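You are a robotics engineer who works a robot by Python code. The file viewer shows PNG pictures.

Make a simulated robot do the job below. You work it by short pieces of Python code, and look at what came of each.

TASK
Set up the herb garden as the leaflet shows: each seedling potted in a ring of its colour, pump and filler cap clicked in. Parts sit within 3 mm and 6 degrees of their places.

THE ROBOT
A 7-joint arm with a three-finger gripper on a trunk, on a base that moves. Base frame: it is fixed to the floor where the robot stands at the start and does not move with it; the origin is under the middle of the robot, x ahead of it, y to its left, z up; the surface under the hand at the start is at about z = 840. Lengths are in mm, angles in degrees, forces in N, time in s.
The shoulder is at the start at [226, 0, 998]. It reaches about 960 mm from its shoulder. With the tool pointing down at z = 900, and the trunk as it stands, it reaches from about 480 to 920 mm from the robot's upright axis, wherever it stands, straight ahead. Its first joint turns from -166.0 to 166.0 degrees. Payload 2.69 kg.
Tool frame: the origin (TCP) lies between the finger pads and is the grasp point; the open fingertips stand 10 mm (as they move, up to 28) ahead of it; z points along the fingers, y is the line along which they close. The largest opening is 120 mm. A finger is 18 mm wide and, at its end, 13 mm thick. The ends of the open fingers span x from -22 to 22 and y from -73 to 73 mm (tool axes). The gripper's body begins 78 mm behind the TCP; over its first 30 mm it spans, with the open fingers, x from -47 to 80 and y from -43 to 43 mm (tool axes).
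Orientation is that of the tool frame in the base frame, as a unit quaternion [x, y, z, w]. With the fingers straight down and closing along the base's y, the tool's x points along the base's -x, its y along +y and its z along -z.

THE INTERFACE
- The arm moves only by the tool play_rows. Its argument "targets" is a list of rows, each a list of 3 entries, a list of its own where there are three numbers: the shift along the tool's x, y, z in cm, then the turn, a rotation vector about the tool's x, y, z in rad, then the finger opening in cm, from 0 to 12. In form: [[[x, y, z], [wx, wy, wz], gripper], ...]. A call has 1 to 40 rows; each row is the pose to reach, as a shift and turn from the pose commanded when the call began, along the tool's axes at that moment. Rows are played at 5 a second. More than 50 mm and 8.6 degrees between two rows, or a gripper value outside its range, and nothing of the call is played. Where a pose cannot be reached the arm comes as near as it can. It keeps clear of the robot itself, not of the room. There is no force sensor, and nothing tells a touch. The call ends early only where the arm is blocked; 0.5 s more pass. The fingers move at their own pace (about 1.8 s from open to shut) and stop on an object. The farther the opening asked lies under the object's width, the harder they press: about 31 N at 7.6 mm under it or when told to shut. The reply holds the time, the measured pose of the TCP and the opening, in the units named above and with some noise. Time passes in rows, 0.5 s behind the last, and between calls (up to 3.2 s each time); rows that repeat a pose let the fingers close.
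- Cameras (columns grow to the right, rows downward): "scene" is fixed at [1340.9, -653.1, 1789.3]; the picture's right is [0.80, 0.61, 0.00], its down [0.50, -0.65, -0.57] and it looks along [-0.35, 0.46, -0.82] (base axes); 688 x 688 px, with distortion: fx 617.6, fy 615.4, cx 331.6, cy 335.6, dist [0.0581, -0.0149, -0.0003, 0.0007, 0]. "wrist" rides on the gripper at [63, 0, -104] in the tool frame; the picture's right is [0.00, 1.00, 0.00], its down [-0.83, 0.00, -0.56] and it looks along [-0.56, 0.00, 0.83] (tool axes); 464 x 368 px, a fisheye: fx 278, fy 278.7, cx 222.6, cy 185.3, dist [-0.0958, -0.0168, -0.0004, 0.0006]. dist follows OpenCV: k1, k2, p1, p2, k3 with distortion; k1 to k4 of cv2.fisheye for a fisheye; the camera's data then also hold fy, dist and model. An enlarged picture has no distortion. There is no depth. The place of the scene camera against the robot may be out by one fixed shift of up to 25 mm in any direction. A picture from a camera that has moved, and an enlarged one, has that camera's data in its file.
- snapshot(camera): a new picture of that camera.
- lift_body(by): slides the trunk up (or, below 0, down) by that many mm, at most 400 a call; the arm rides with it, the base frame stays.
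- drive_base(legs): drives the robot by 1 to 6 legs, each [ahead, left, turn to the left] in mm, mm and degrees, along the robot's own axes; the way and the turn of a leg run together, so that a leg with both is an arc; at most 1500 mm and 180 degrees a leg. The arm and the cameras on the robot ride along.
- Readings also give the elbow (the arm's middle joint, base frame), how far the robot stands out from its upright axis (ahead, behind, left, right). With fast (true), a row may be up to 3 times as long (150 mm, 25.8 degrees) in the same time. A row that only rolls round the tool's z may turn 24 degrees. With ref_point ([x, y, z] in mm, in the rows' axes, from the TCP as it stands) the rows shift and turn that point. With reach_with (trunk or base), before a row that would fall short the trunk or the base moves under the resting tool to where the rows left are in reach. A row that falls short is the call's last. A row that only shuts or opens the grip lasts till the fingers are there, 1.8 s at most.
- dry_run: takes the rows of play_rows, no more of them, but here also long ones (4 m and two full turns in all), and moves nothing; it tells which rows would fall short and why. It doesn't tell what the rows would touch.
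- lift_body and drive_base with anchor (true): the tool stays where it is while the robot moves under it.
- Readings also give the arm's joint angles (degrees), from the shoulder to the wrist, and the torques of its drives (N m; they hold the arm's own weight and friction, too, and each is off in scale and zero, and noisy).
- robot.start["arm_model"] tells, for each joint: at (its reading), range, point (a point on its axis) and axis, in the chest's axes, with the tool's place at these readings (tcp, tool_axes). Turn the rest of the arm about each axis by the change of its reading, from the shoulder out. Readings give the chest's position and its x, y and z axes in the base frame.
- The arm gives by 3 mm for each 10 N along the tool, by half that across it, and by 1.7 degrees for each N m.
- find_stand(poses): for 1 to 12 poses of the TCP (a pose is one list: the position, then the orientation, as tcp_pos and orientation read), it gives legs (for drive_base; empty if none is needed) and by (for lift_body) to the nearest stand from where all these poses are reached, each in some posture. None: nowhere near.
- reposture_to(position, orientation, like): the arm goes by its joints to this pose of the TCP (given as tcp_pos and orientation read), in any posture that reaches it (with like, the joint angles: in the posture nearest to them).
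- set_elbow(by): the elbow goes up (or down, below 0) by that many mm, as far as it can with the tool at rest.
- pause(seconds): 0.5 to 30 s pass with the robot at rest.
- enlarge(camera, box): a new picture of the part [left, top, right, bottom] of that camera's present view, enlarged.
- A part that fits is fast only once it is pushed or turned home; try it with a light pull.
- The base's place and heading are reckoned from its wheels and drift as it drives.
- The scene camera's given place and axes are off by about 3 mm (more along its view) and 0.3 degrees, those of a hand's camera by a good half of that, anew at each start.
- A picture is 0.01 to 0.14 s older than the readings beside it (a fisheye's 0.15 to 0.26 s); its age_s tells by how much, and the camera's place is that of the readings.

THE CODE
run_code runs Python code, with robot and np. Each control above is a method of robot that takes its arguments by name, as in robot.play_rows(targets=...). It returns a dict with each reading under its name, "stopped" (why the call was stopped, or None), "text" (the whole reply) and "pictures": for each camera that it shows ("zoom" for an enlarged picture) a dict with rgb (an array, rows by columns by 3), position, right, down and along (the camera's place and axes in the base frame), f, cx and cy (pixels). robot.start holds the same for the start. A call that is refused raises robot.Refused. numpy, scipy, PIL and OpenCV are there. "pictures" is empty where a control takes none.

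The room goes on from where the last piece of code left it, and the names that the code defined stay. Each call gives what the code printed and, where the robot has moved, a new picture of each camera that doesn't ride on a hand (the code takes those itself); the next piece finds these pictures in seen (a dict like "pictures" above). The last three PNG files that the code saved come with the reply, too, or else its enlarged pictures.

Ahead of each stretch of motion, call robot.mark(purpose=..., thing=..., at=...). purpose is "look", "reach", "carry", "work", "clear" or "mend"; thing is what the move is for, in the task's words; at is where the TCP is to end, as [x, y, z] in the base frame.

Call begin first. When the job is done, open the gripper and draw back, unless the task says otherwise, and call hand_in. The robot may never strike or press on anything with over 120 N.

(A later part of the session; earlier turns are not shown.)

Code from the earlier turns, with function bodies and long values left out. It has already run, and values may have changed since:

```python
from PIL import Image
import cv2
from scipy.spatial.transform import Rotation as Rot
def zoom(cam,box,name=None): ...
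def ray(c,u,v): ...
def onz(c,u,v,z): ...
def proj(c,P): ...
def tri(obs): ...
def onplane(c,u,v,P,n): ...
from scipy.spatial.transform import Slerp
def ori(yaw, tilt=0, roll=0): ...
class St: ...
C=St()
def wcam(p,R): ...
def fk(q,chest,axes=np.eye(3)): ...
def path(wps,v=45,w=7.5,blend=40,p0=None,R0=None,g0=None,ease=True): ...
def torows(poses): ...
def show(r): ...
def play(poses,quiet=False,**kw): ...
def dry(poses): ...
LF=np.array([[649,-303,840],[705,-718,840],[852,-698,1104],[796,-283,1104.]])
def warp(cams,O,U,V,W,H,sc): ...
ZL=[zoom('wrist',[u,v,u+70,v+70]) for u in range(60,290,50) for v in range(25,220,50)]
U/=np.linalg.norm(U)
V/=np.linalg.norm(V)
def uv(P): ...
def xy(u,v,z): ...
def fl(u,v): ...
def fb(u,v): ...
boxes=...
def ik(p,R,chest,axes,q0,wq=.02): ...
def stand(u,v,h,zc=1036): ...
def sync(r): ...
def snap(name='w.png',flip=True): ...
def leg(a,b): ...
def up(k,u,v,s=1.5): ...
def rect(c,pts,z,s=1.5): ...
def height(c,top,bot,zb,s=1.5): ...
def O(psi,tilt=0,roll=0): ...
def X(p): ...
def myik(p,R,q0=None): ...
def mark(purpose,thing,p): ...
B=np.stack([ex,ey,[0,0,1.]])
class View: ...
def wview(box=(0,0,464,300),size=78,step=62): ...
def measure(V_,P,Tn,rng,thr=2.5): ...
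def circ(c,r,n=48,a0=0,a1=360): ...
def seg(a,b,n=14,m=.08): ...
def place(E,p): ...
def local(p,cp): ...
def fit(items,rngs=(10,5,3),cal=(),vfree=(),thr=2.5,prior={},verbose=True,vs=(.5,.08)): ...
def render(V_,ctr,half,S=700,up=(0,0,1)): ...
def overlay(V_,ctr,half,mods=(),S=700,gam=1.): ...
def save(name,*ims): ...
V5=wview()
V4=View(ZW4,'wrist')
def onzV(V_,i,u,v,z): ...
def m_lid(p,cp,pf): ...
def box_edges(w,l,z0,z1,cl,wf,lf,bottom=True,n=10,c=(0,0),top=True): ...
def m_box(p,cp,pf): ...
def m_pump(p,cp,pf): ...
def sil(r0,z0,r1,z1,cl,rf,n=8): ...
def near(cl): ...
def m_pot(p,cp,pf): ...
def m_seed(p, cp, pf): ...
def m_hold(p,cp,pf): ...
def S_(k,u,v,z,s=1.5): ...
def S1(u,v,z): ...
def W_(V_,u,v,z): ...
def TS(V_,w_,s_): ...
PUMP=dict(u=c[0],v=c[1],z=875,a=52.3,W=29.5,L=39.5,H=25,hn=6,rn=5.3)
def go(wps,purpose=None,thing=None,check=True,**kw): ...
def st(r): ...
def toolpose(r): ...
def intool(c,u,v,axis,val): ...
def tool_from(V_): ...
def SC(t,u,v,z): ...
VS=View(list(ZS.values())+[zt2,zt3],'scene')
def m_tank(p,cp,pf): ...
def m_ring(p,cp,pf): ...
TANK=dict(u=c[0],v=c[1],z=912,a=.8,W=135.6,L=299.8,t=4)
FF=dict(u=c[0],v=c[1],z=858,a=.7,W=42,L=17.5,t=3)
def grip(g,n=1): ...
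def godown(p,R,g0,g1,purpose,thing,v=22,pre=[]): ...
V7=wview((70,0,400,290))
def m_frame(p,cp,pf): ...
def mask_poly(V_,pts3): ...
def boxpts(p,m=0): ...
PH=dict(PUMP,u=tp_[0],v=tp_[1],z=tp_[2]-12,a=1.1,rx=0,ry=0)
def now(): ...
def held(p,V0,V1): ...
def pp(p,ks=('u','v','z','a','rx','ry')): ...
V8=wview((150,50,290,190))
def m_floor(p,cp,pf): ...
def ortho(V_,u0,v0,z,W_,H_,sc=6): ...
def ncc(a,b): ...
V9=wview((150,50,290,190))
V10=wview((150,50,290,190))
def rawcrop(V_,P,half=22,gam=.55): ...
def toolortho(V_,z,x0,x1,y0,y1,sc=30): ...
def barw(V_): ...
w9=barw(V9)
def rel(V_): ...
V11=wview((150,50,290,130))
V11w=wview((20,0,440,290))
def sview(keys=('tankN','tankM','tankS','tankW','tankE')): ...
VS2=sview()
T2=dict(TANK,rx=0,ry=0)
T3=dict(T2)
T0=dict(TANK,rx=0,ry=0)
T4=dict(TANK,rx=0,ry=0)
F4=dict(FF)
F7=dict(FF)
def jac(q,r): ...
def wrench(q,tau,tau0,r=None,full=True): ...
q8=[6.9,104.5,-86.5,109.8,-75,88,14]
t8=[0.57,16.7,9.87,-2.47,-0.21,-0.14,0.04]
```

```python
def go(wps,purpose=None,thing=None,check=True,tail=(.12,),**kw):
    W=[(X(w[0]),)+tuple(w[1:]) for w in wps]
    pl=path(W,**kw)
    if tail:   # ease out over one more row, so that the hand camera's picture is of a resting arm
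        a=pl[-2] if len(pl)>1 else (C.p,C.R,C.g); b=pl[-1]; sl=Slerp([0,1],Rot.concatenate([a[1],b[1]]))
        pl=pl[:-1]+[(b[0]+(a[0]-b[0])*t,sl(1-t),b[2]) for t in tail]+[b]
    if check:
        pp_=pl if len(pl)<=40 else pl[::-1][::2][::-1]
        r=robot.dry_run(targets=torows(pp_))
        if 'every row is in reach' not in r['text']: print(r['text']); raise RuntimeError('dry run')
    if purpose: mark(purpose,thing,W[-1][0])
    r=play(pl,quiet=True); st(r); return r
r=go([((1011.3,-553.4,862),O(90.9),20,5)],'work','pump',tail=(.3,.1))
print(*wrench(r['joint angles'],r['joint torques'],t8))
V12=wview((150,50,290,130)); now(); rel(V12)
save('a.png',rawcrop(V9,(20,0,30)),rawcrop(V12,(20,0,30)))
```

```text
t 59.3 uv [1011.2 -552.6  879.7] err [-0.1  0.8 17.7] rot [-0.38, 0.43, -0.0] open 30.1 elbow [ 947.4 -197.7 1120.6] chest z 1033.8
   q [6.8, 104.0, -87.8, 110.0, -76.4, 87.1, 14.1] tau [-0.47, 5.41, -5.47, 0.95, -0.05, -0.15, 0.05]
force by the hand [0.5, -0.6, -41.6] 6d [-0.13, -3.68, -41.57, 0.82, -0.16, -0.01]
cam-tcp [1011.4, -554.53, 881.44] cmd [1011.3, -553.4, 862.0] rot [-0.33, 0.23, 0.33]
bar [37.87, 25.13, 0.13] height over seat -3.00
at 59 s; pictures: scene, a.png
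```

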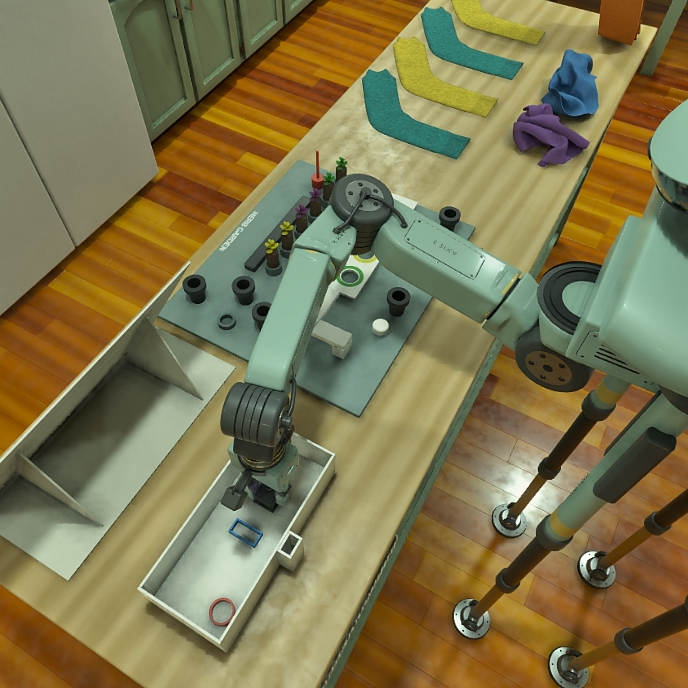

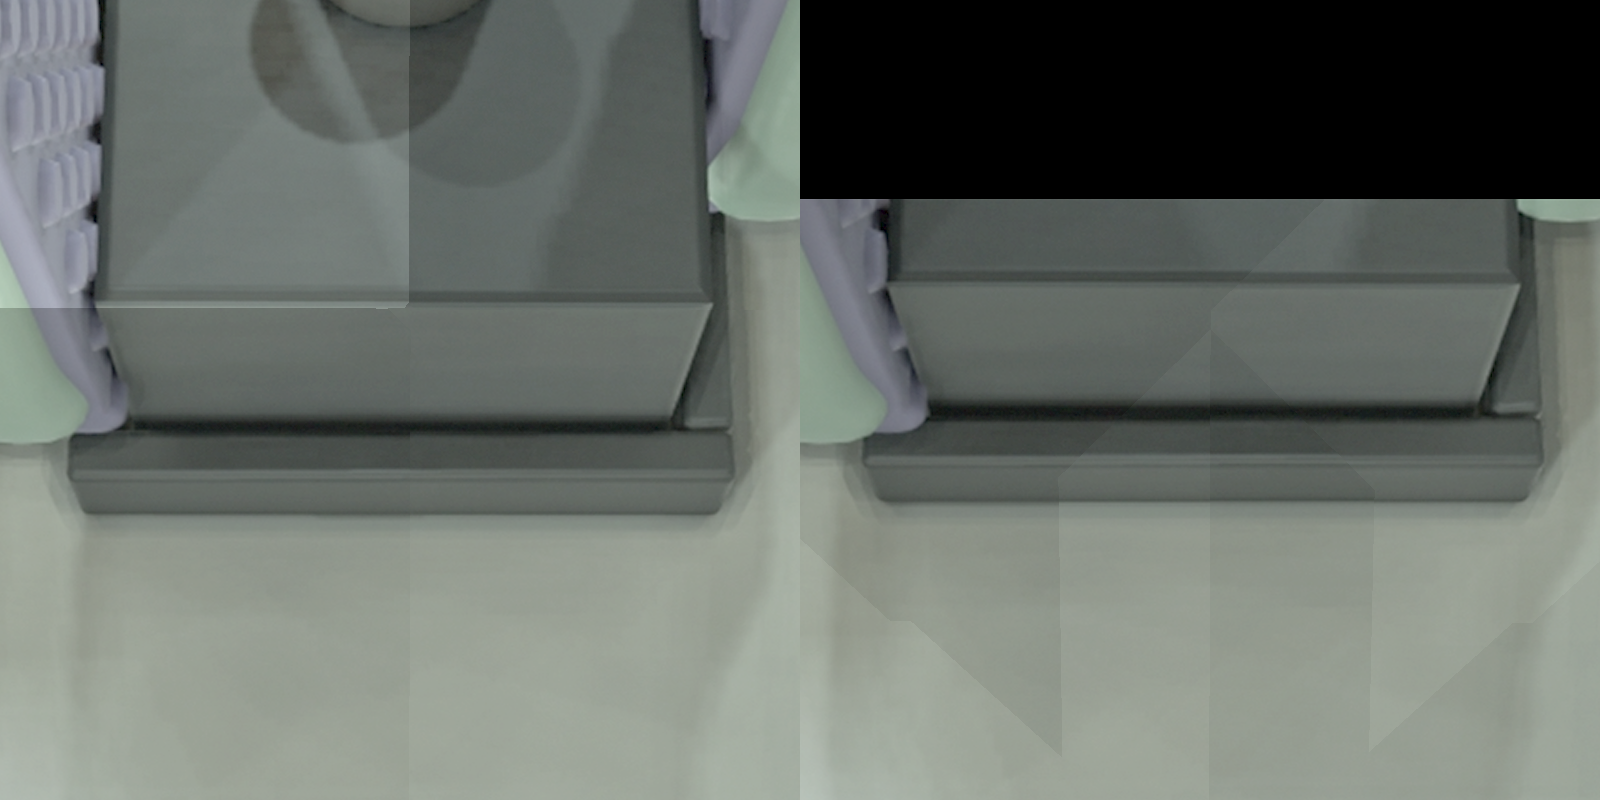

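```python
w9=barw(V12)
r=go([((1011.3,-553.8,879),O(90.9),20,8),((1011.3,-553.8,883.7),O(90.9),20,1.6)],'work','pump',tail=(.3,.1),blend=.1,ease=False)
print(*wrench(r['joint angles'],r['joint torques'],t8))
V13=wview((150,50,290,130)); now(); rel(V13)
VS3=sview(('tankN','tankS')); T3=dict(T2); fit([(m_tank,T3,['u','v','z','a','rx','ry'],[VS3])],rngs=(10,4,3),thr=1.5)
save('a.png',rawcrop(V12,(20,0,30)),rawcrop(V13,(20,0,30)))
```

```text
t 61.0 uv [1009.8 -554.7  884.3] err [-1.5 -0.9  0.6] rot [0.25, 0.07, 0.07] open 30.1 elbow [ 951.3 -196.5 1125.4] chest z 1034.3
   q [6.8, 104.5, -87.3, 109.8, -75.5, 87.7, 14.0] tau [0.46, 16.91, 9.5, -2.57, -0.11, 0.12, 0.0]
force by the hand [0.1, 1.0, 0.2] 6d [-0.42, -0.8, 0.2, 0.48, -0.11, 0.04]
cam-tcp [1011.27, -553.35, 884.04] cmd [1011.3, -553.8, 883.7] rot [0.12, 0.17, 0.23]
bar [36.93, 26.67, 0.57] height over seat 3.44
{'u': 1012.24, 'v': -619.12, 'z': 908.0, 'a': 1.12, 'rx': 0.09, 'ry': 0.05} ['102/172:0.20']
at 61 s; pictures: scene, a.png
```

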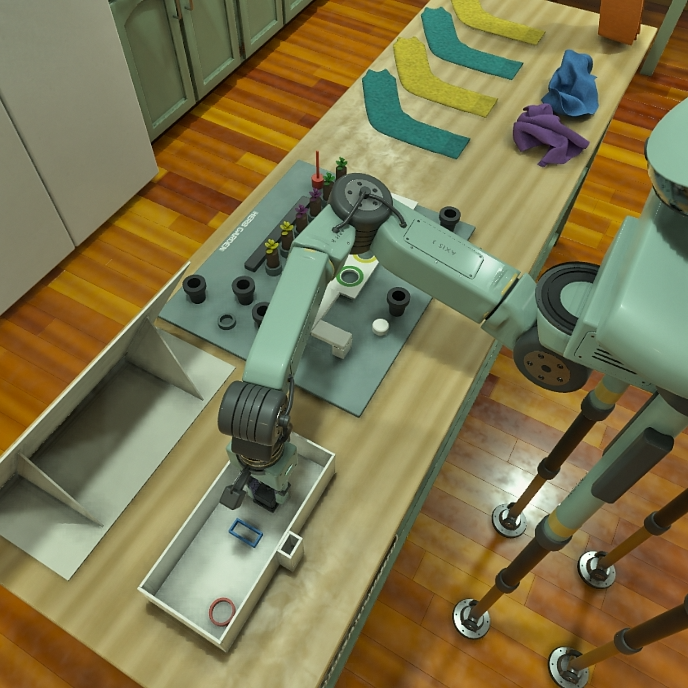

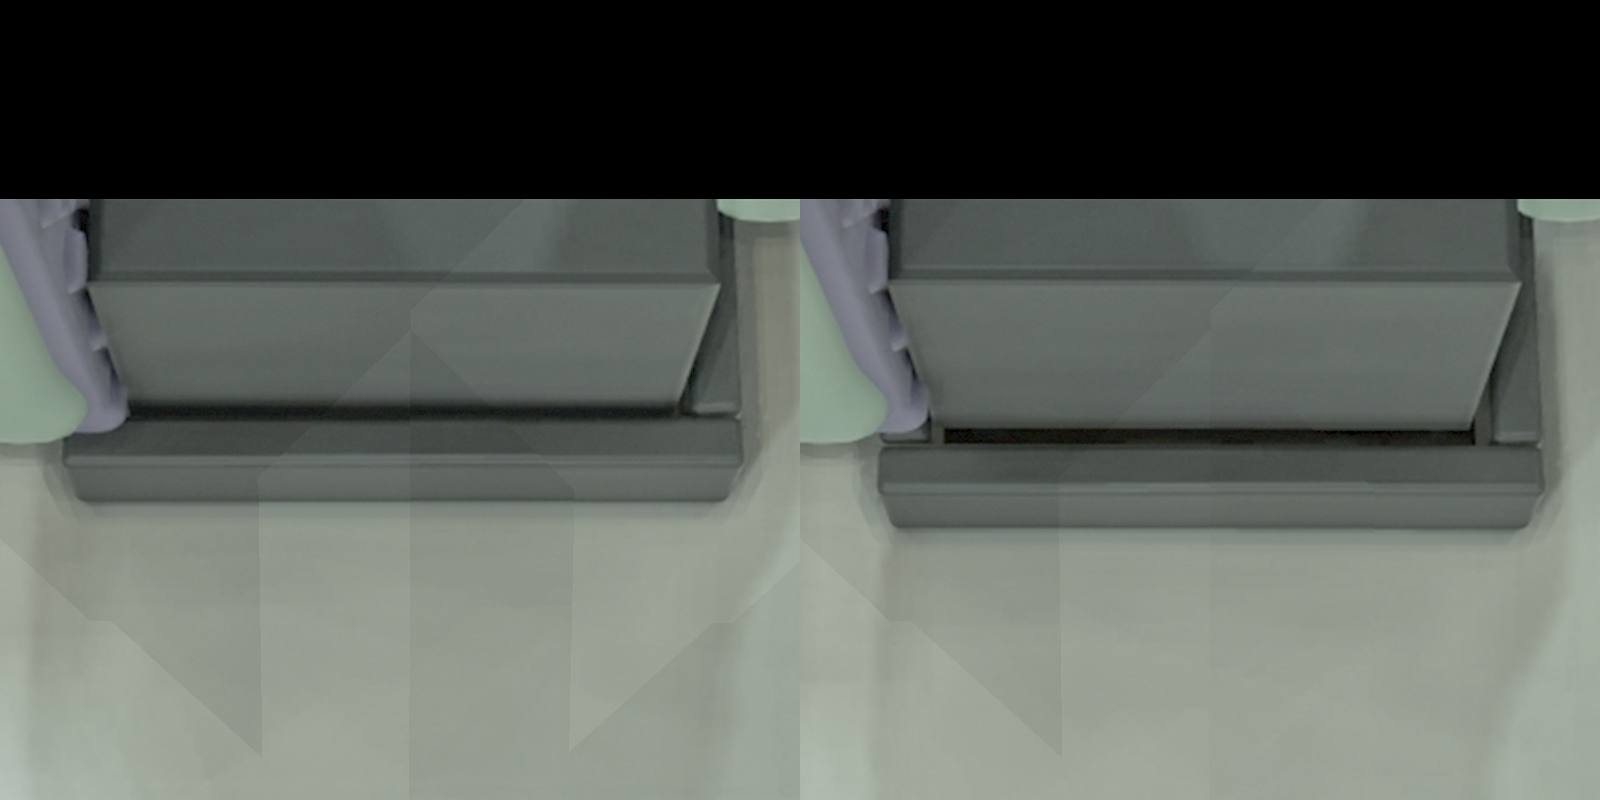

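```python
r=go([((1011.5,-553.8,935),O(90.9),20,16)],'mend','pump')
print(*wrench(r['joint angles'],r['joint torques'],[0.62,16.23,9.55,-2.93,-0.2,-0.14,-0.05]))
V14=wview((150,20,290,210)); now()
PH14=held(PH,V7,V14); PH14['z']+=3; PH14['H']=23.3; fit([(m_pump,PH14,['u','v','z','a','H'],[V14])],rngs=(15,8,4),thr=1.5)
save('a.png',overlay(V14,(1011,-565,880),50,[(m_pump,PH14)],gam=.6,S=800),overlay(sview(('tankM',)),(1011,-560,870),55,gam=.6,S=800))
```

```text
t 62.5 uv [1011.6 -553.2  935.6] err [0.1 0.6 0.6] rot [0.25, 0.07, 0.07] open 30.1 elbow [ 961.  -193.8 1149.1] chest z 1034.3
   q [7.1, 108.0, -82.6, 107.4, -70.7, 91.5, 12.8] tau [0.06, 16.91, 9.76, -3.45, -0.04, 0.03, 0.04]
force by the hand [0.3, 0.5, 1.9] 6d [-0.36, -2.81, 2.1, 0.88, -0.18, -0.09]
cam-tcp [1011.45, -553.56, 934.81] cmd [1011.5, -553.8, 935.0] rot [0.19, 0.08, 0.36]
{'u': 1011.48, 'v': -554.43, 'z': 925.96, 'a': 1.23, 'H': 23.59} ['76/76:0.32']
at 63 s; pictures: scene, a.png
```

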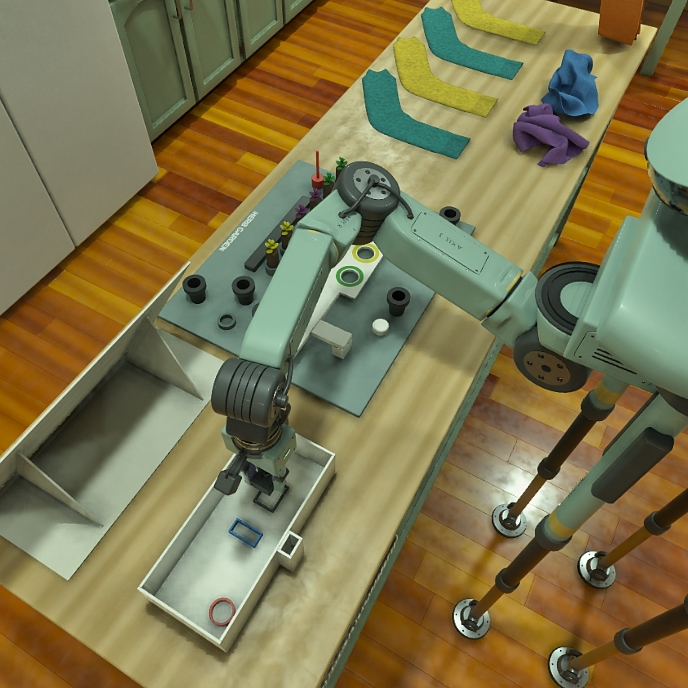

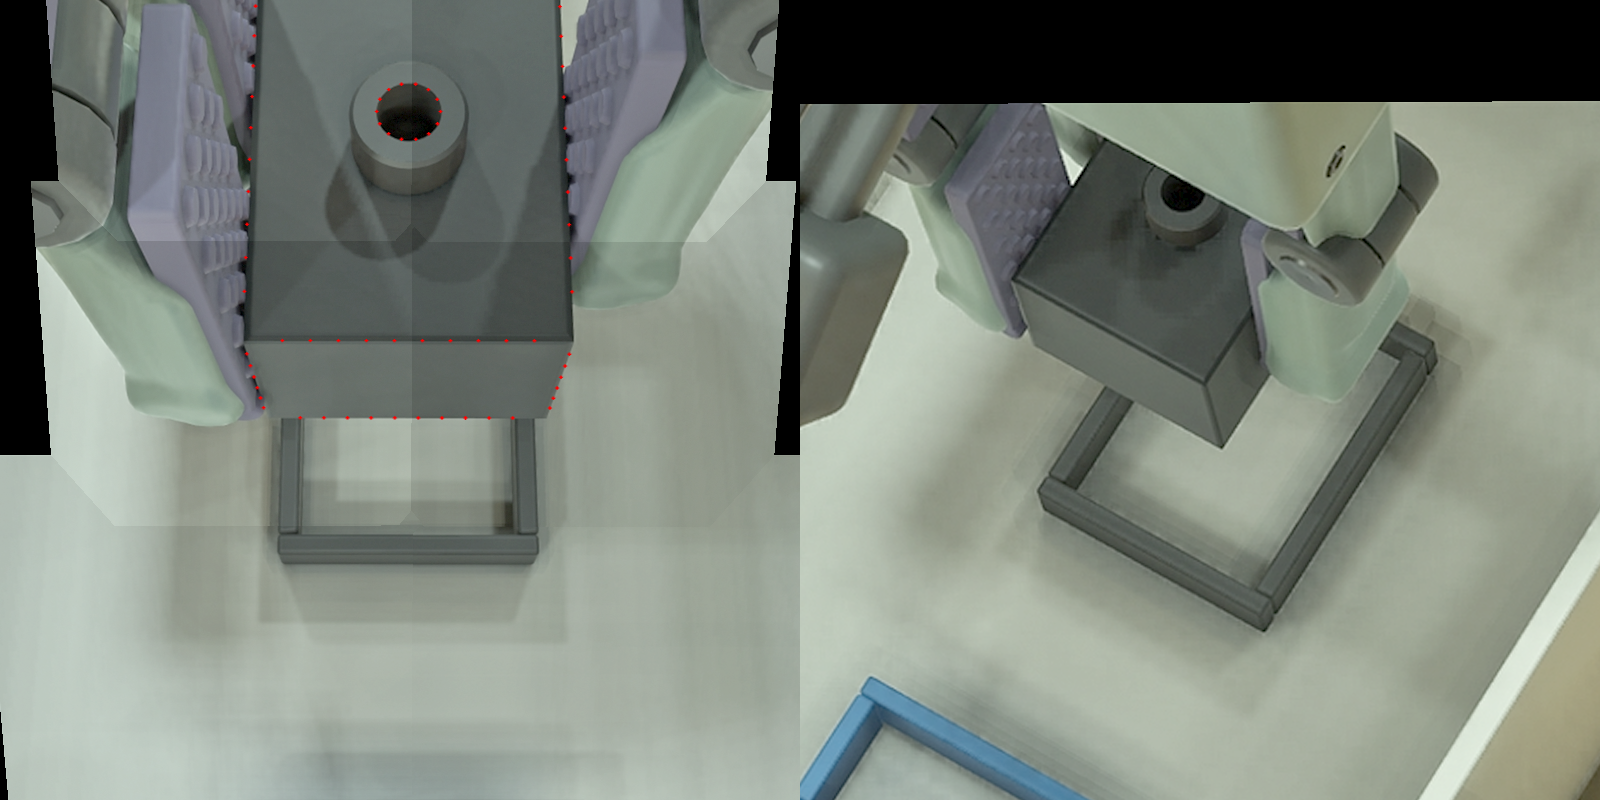

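```python
r=go([((1011.3,-553.9,892),O(90.9),20,16),((1011.3,-553.9,882.3),O(90.9),20,3.3)],'work','pump',tail=(.3,.1),blend=.1)
print(*wrench(r['joint angles'],r['joint torques'],t8))
V15=wview((150,50,290,130)); now(); rel(V15)
save('a.png',rawcrop(V12,(20,0,30)),rawcrop(V15,(20,0,30)))
```

```text
t 64.6 uv [1011.3 -554.4  882.4] err [ 0.  -0.5  0.1] rot [0.09, 0.08, 0.07] open 30.1 elbow [ 948.2 -197.3 1121.6] chest z 1033.8
   q [6.8, 103.9, -87.1, 109.9, -76.0, 88.0, 14.2] tau [0.67, 16.31, 9.68, -2.17, -0.17, 0.21, -0.03]
force by the hand [0.1, 1.3, -0.4] 6d [0.18, 0.87, -0.41, 0.12, 0.06, 0.07]
cam-tcp [1010.46, -554.32, 882.58] cmd [1011.3, -553.9, 882.3] rot [0.08, 0.06, 0.3]
bar [37.4, 25.73, -0.27] height over seat 1.70
at 65 s; pictures: scene, a.png
```

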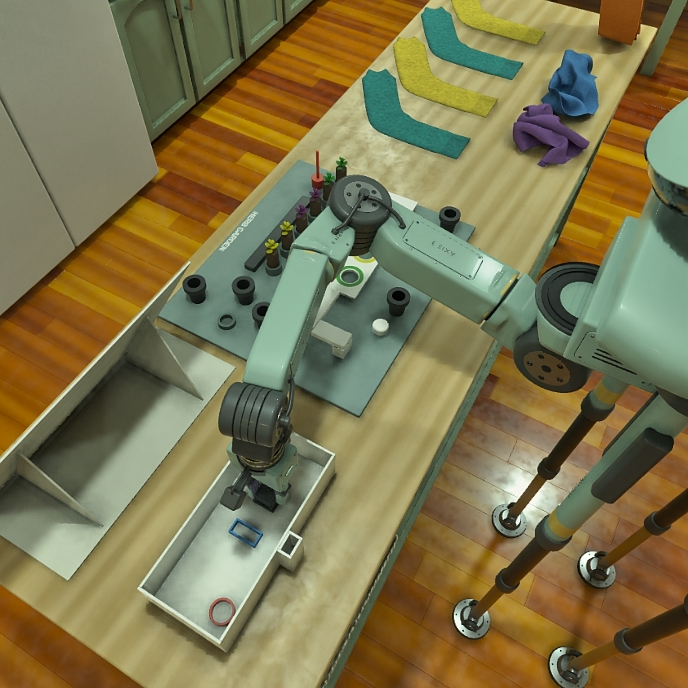

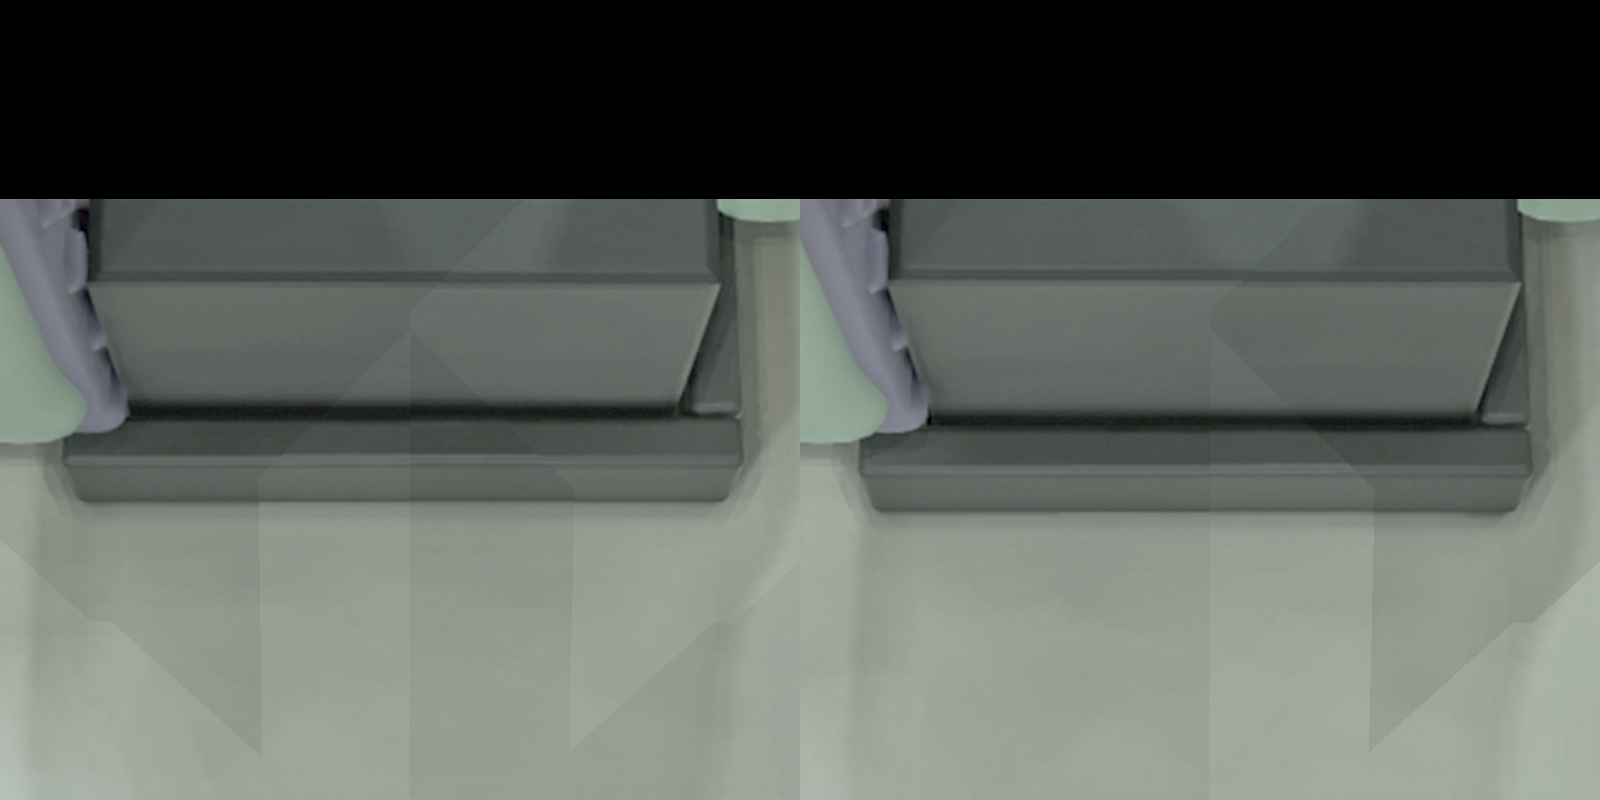

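```python
def m_pump2(p,cp,pf):
    E=box_edges(p['W'],p['L'],-p['H'],0,local(pf,cp),pf['W'],pf['L'],bottom=False)
    w_,l=p['W']/2-p['c'],p['L']/2-p['c']; z=-p['H']-p['h']
    E+=[seg((-w_,-l,z),(w_,-l,z),10,0),seg((w_,-l,z),(w_,l,z),10,0),seg((w_,l,z),(-w_,l,z),10,0),seg((-w_,l,z),(-w_,-l,z),10,0)]
    return place(E,p)
ims=[]
for V_ in (VS,V4,V5):
    q=dict(PUMP,H=23.6,W=30,L=40,z=877.5)
    def m_top(p,cp,pf): return place(box_edges(p['W'],p['L'],-p['H'],0,local(pf,cp),pf['W'],pf['L'],bottom=False),p)
    fit([(m_top,q,['u','v','a'],[V_])],rngs=(10,5,3),thr=1.5)
    c=render(V_,(q['u'],q['v'],858),28,900); im=(255*np.clip(c['rgb']/255.*1.5,0,1)**.7).astype(np.uint8).copy()
    for col,H_,c_ in (((255,0,0),23.6,0),((0,0,255),26,1.2),((255,255,0),28,1.2)):
        Pp=place([(np.array([[a*(15-c_),b*(20-c_),-H_] for a in(-1,1) for b in(-1,1)]),np.zeros((4,3)))],q)[0]
        for x in proj(c,Pp)-.5: cv2.circle(im,(int(x[0]),int(x[1])),3,col,-1)
    ims.append(im)
save('a.png',ims[0],ims[1]); save('b.png',ims[2])
im=warp(ZL,LF[3]-U*10-V*10+U*150+V*68,U,V,40,42,22); im2=warp(ZL,LF[3]-U*10-V*10+U*226+V*68,U,V,58,42,22); save('c.png',(255*np.clip(im/255.*1.4,0,1)**.7).astype(np.uint8),(255*np.clip(im2/255.*1.4,0,1)**.7).astype(np.uint8))
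```

```text
{'u': 656.81, 'v': -110.43, 'a': 52.56} ['58/58:0.11']
{'u': 657.31, 'v': -110.73, 'a': 51.82} ['58/58:0.22']
{'u': 656.64, 'v': -110.35, 'a': 52.79} ['58/58:0.24']
at 65 s; pictures: a.png, b.png
```

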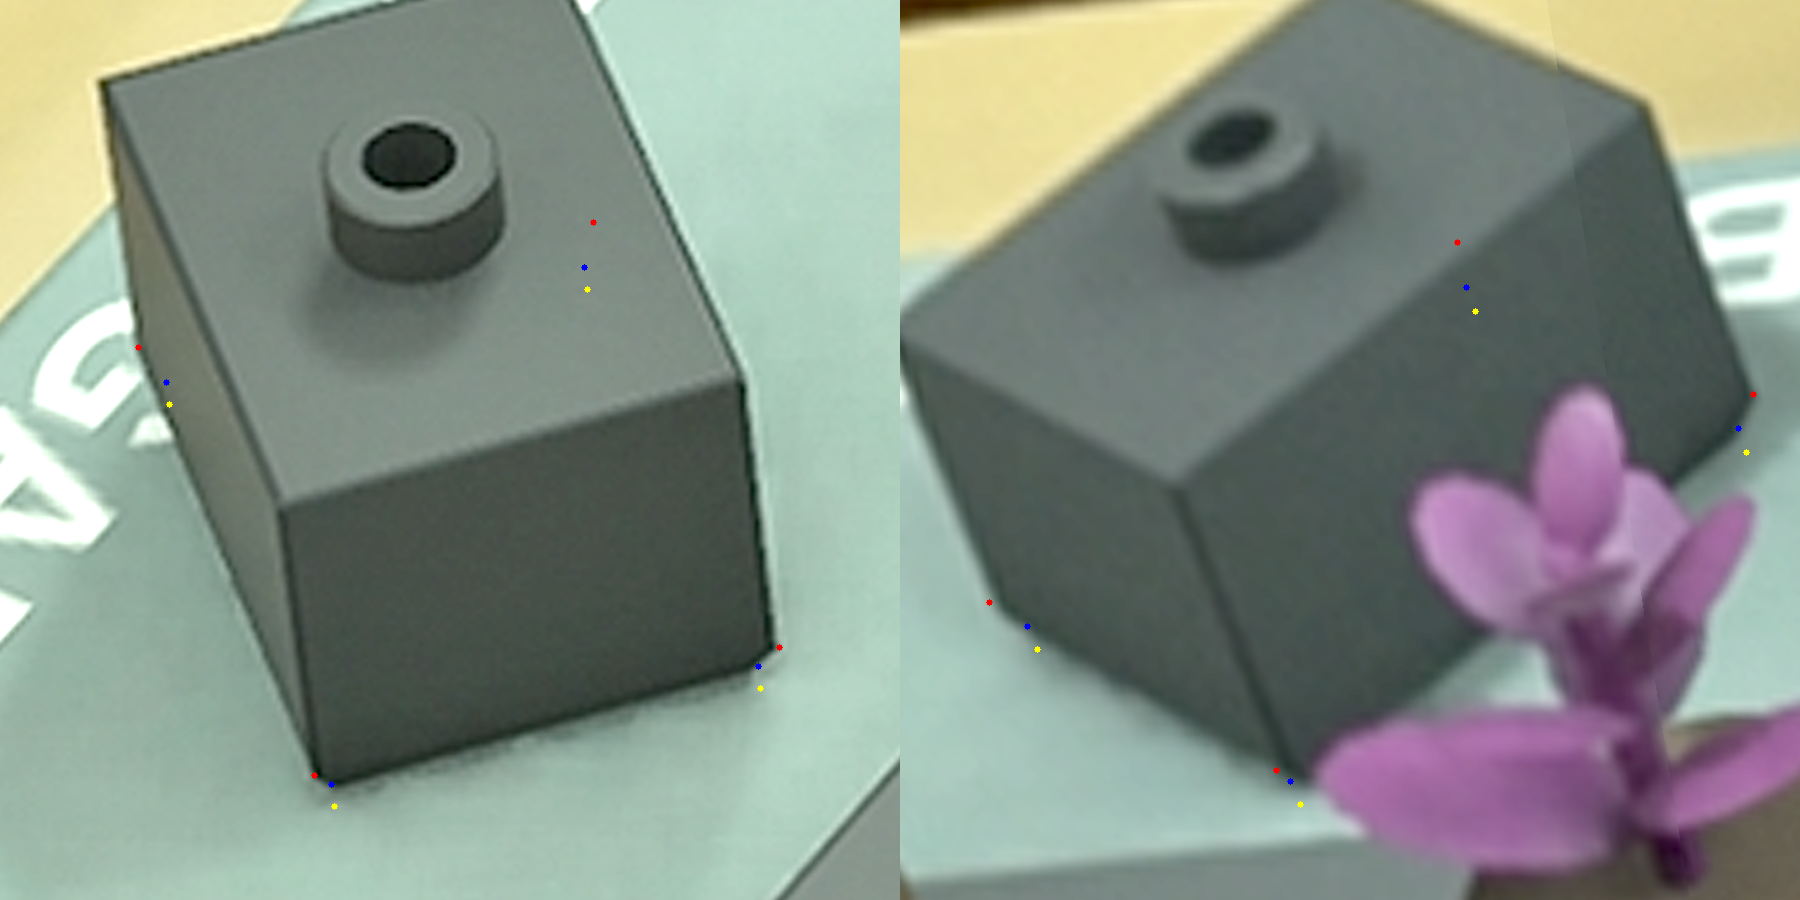

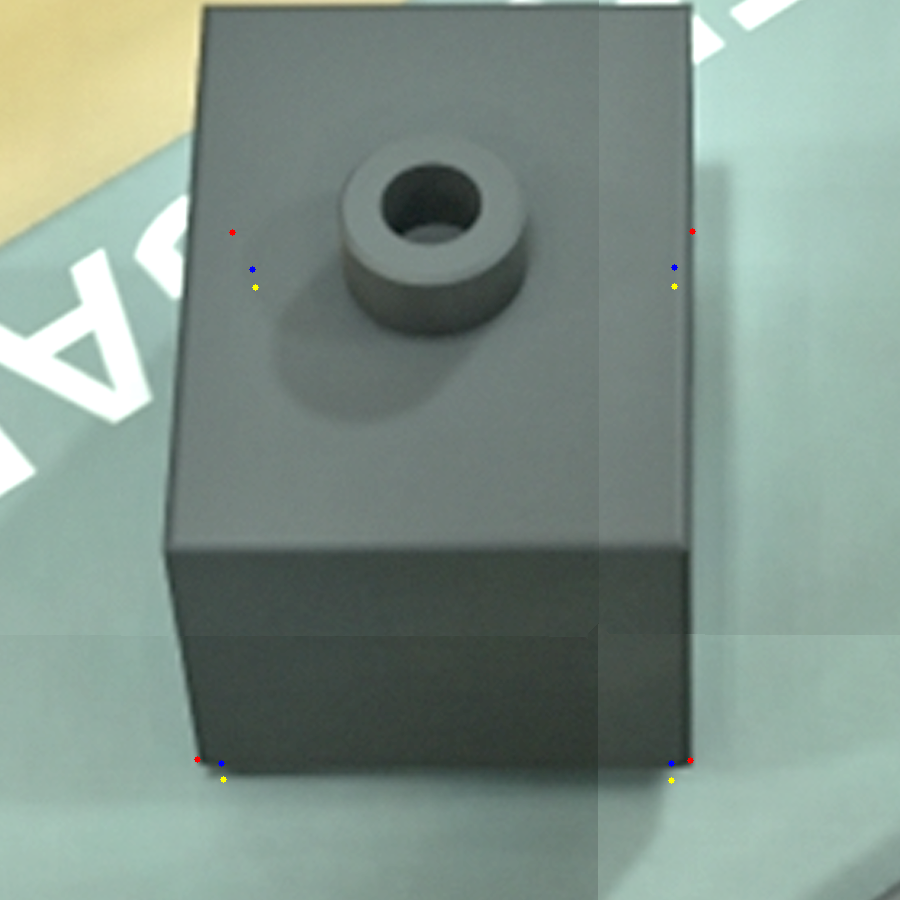

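```python
O_=LF[3]-U*10-V*10
im=warp(ZL,O_+U*150+V*68,U,V,40,42,20); im2=warp(ZL,O_+U*228+V*72,U,V,45,42,20); print(im.shape,im2.shape)
save('d.png',(255*np.clip(im/255.*1.4,0,1)**.7).astype(np.uint8),(255*np.clip(im2/255.*1.4,0,1)**.7).astype(np.uint8))
a=toolortho(V12,29.3,10,30,-22,22,36); b=toolortho(V15,29.3,10,30,-22,22,36); Image.fromarray((255*np.clip(np.concatenate([a,b],0)/255.*1.5,0,1)**.6).astype(np.uint8)).save('e.png')
```

```text
(840, 800, 3) (840, 900, 3)
at 65 s; pictures: d.png, e.png
```

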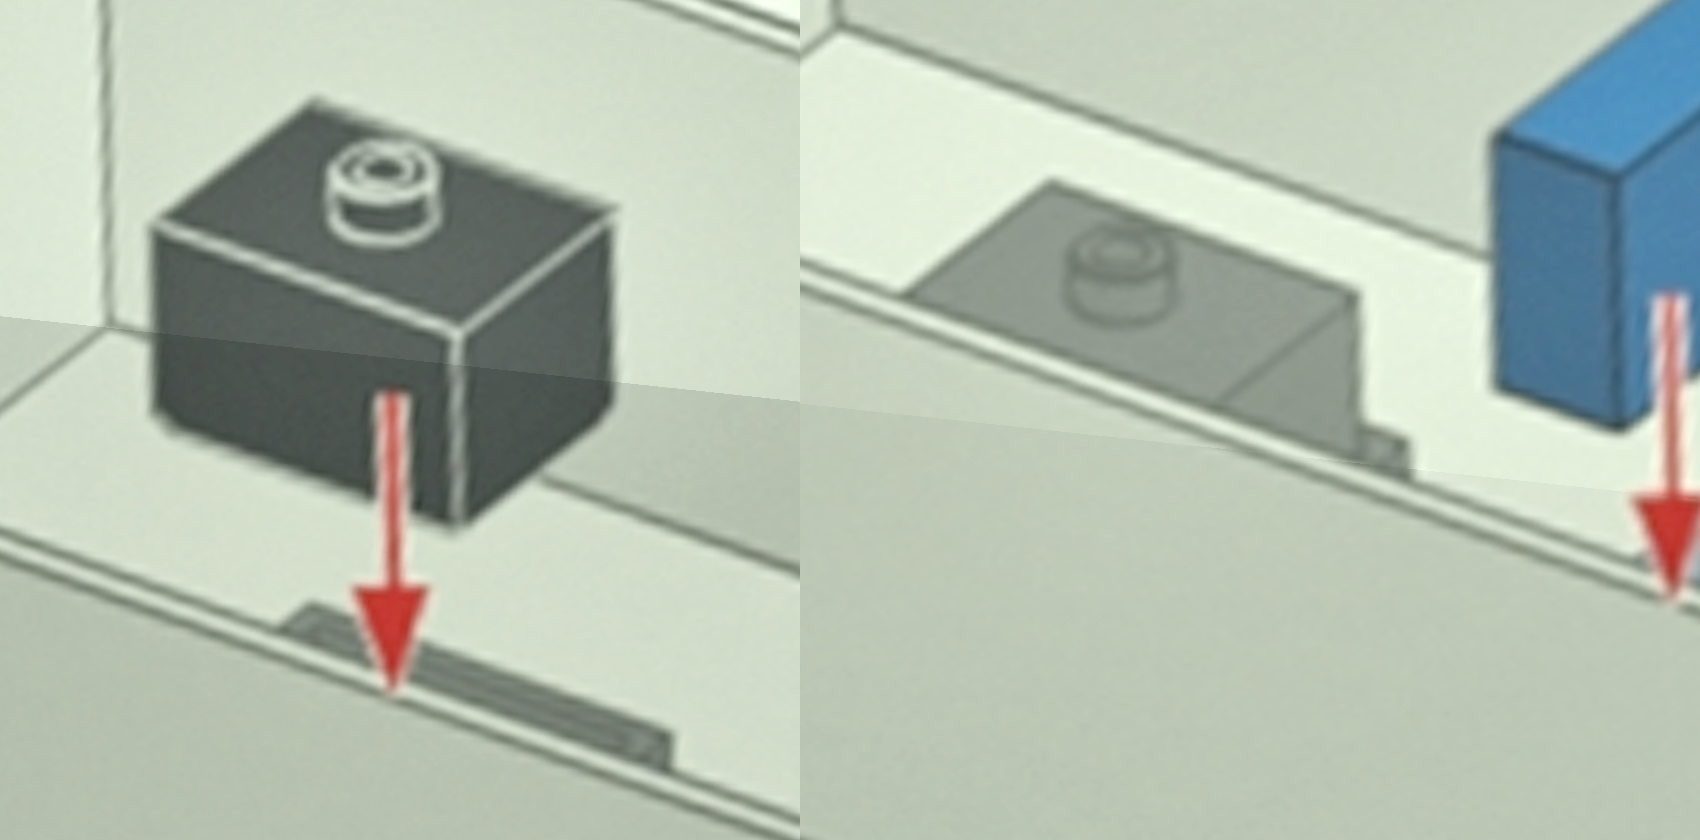

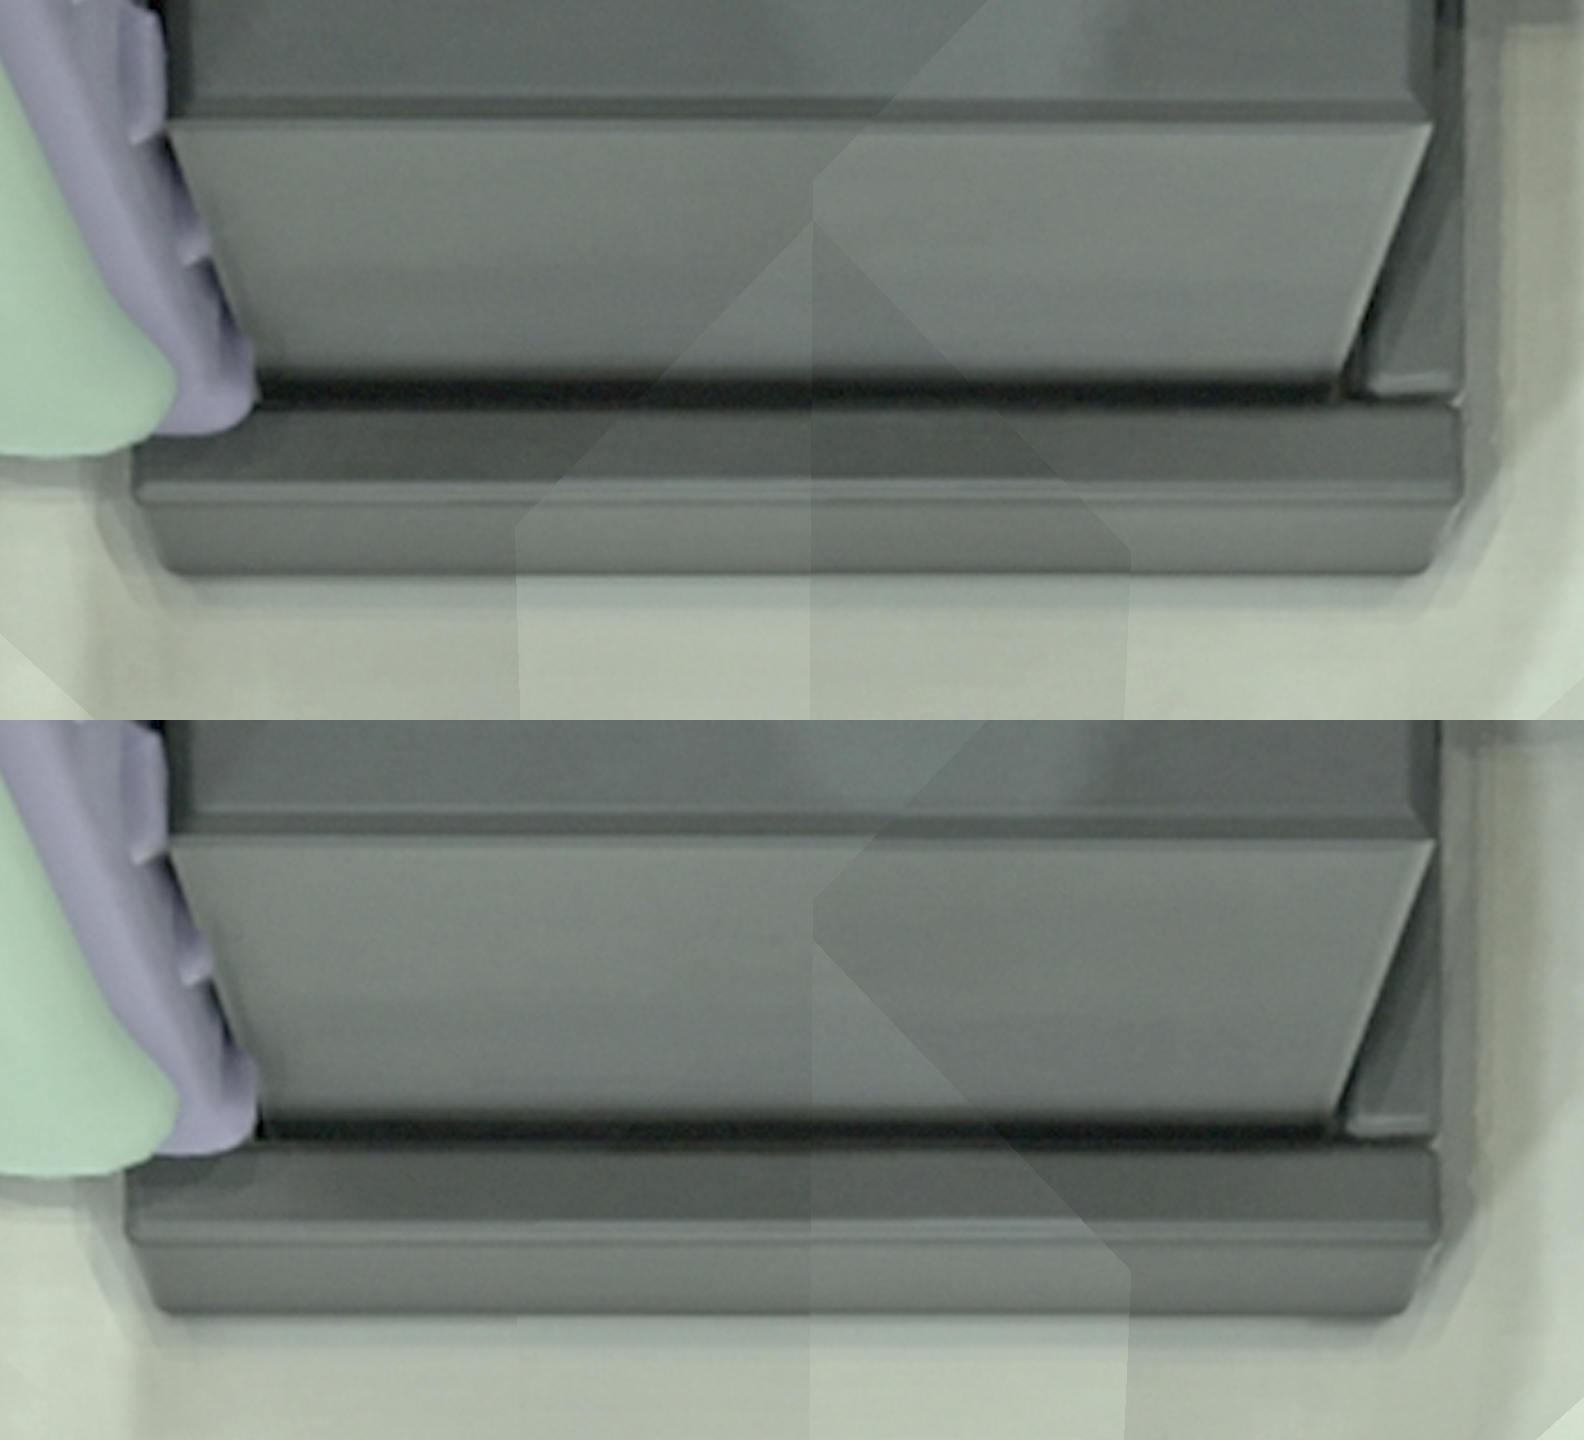

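```python
r=go([((1011.3,-553.9,868),O(90.9),20,3)],'work','pump',tail=(.3,.1,.03))
print(*wrench(r['joint angles'],r['joint torques'],t8))
V16=wview((150,50,290,130)); rel(V16)
r=go([((1011.3,-553.9,878),O(90.9),20,6),((1011.3,-553.9,881.9),O(90.9),20,1.5)],tail=(.3,.1),blend=.1,ease=False)
print(*wrench(r['joint angles'],r['joint torques'],t8))
V17=wview((150,50,290,130)); now(); rel(V17)
save('a.png',rawcrop(V16,(20,0,30)),rawcrop(V17,(20,0,30)))
```

```text
t 66.4 uv [1011.3 -553.7  880.2] err [ 0.   0.2 12.2] rot [-0.23, 0.26, 0.16] open 30.1 elbow [ 952.4 -199.1 1122.5] chest z 1033.9
   q [6.8, 103.6, -87.4, 109.9, -76.5, 87.7, 14.2] tau [-0.01, 9.66, -0.08, 0.05, -0.09, -0.13, -0.01]
force by the hand [0.6, -0.1, -26.7] 6d [0.59, -1.05, -26.71, 0.27, 0.04, 0.05]
bar [37.93, 25.13, 0.13] height over seat -0.24
t 68.0 uv [1011.5 -553.1  882.7] err [0.2 0.8 0.8] rot [0.0, 0.0, 0.16] open 30.1 elbow [ 952.4 -198.1 1124.5] chest z 1033.9
   q [6.9, 103.9, -87.1, 109.9, -76.0, 87.9, 14.1] tau [0.45, 16.62, 9.33, -2.82, -0.07, 0.58, 0.01]
force by the hand [-0.2, 2.5, 0.3] 6d [-1.2, -1.77, 0.39, 1.14, -0.25, 0.03]
cam-tcp [1010.67, -554.5, 881.38] cmd [1011.3, -553.9, 881.9] rot [-0.02, -0.09, 0.36]
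bar [37.9, 25.5, 0.28] height over seat -0.12
at 68 s; pictures: scene, a.png
```

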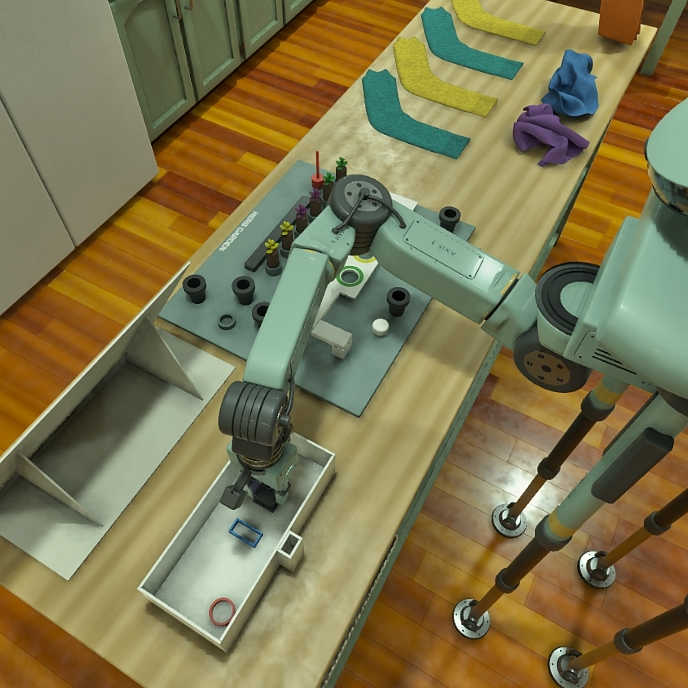

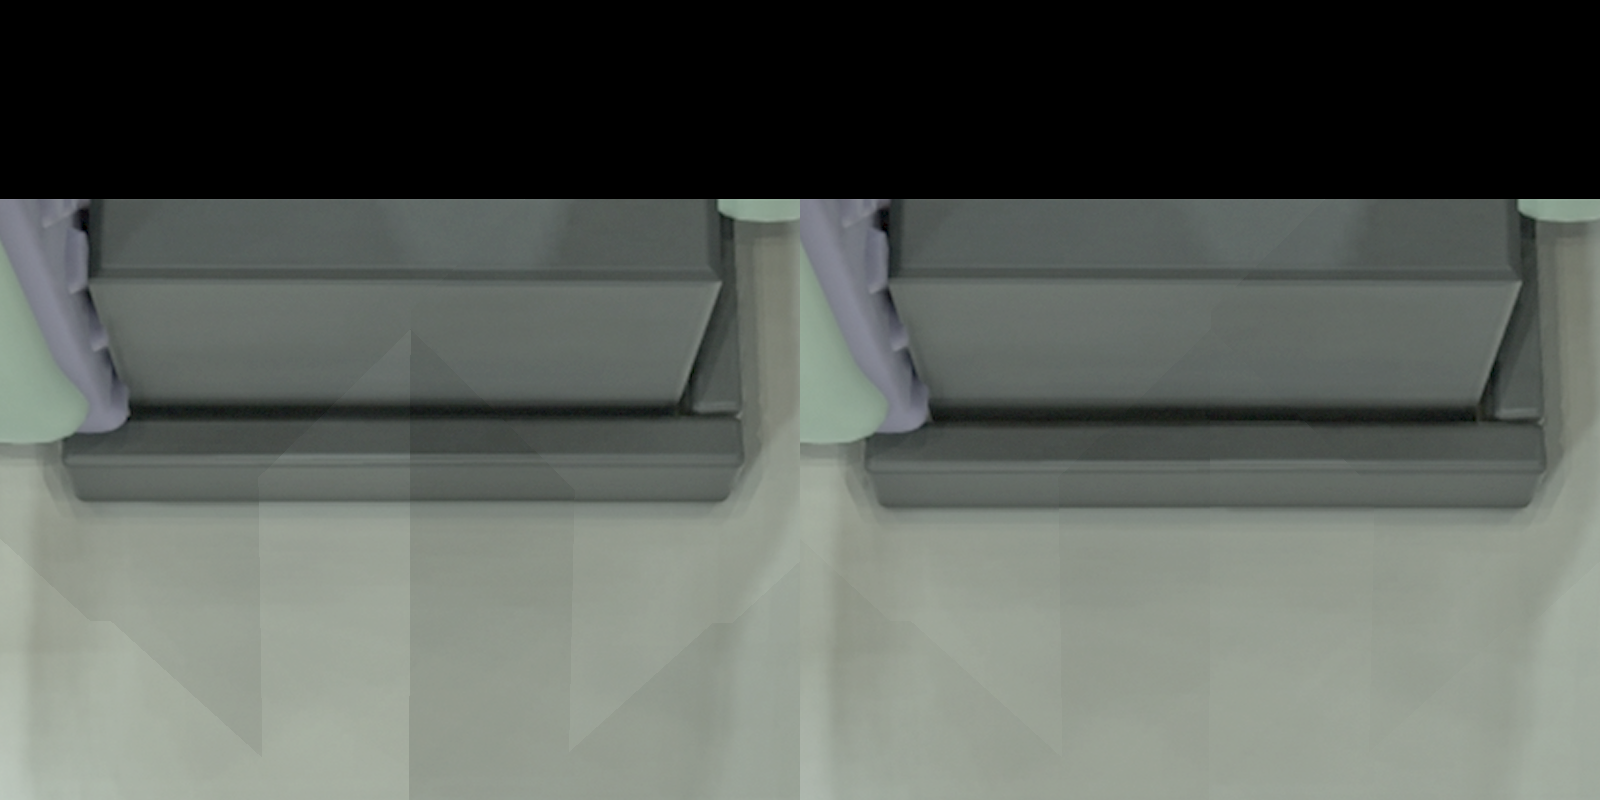

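```python
r=go([((1011.2,-554.2,883.1),O(90.9),20,.8)],tail=(.3,.1),ease=False)
print(*wrench(r['joint angles'],r['joint torques'],t8))
V18=wview((150,50,290,130)); now(); rel(V18)
VS3=sview(('tankN','tankS')); T3=dict(T2); fit([(m_tank,T3,['u','v','z','a','rx','ry'],[VS3])],rngs=(10,4,3),thr=1.5)
save('a.png',rawcrop(V16,(20,0,30)),rawcrop(V18,(20,0,30)))
```

```text
t 68.9 uv [1011.6 -553.3  882.6] err [ 0.4  0.9 -0.5] rot [0.16, -0.01, 0.16] open 30.1 elbow [ 952.4 -198.1 1124.5] chest z 1033.8
   q [6.8, 104.0, -87.1, 109.9, -75.9, 88.0, 14.2] tau [0.56, 16.98, 9.51, -2.53, -0.19, 0.13, -0.01]
force by the hand [-0.2, 1.0, 0.1] 6d [-0.4, -0.4, 0.16, 0.37, -0.03, 0.05]
cam-tcp [1010.67, -554.23, 882.29] cmd [1011.2, -554.2, 883.1] rot [0.08, -0.01, 0.34]
bar [37.4, 26.2, 0.5] height over seat 1.70
{'u': 1012.09, 'v': -618.99, 'z': 907.66, 'a': 1.11, 'rx': 0.24, 'ry': 0.24} ['104/172:0.21']
at 69 s; pictures: scene, a.png
```

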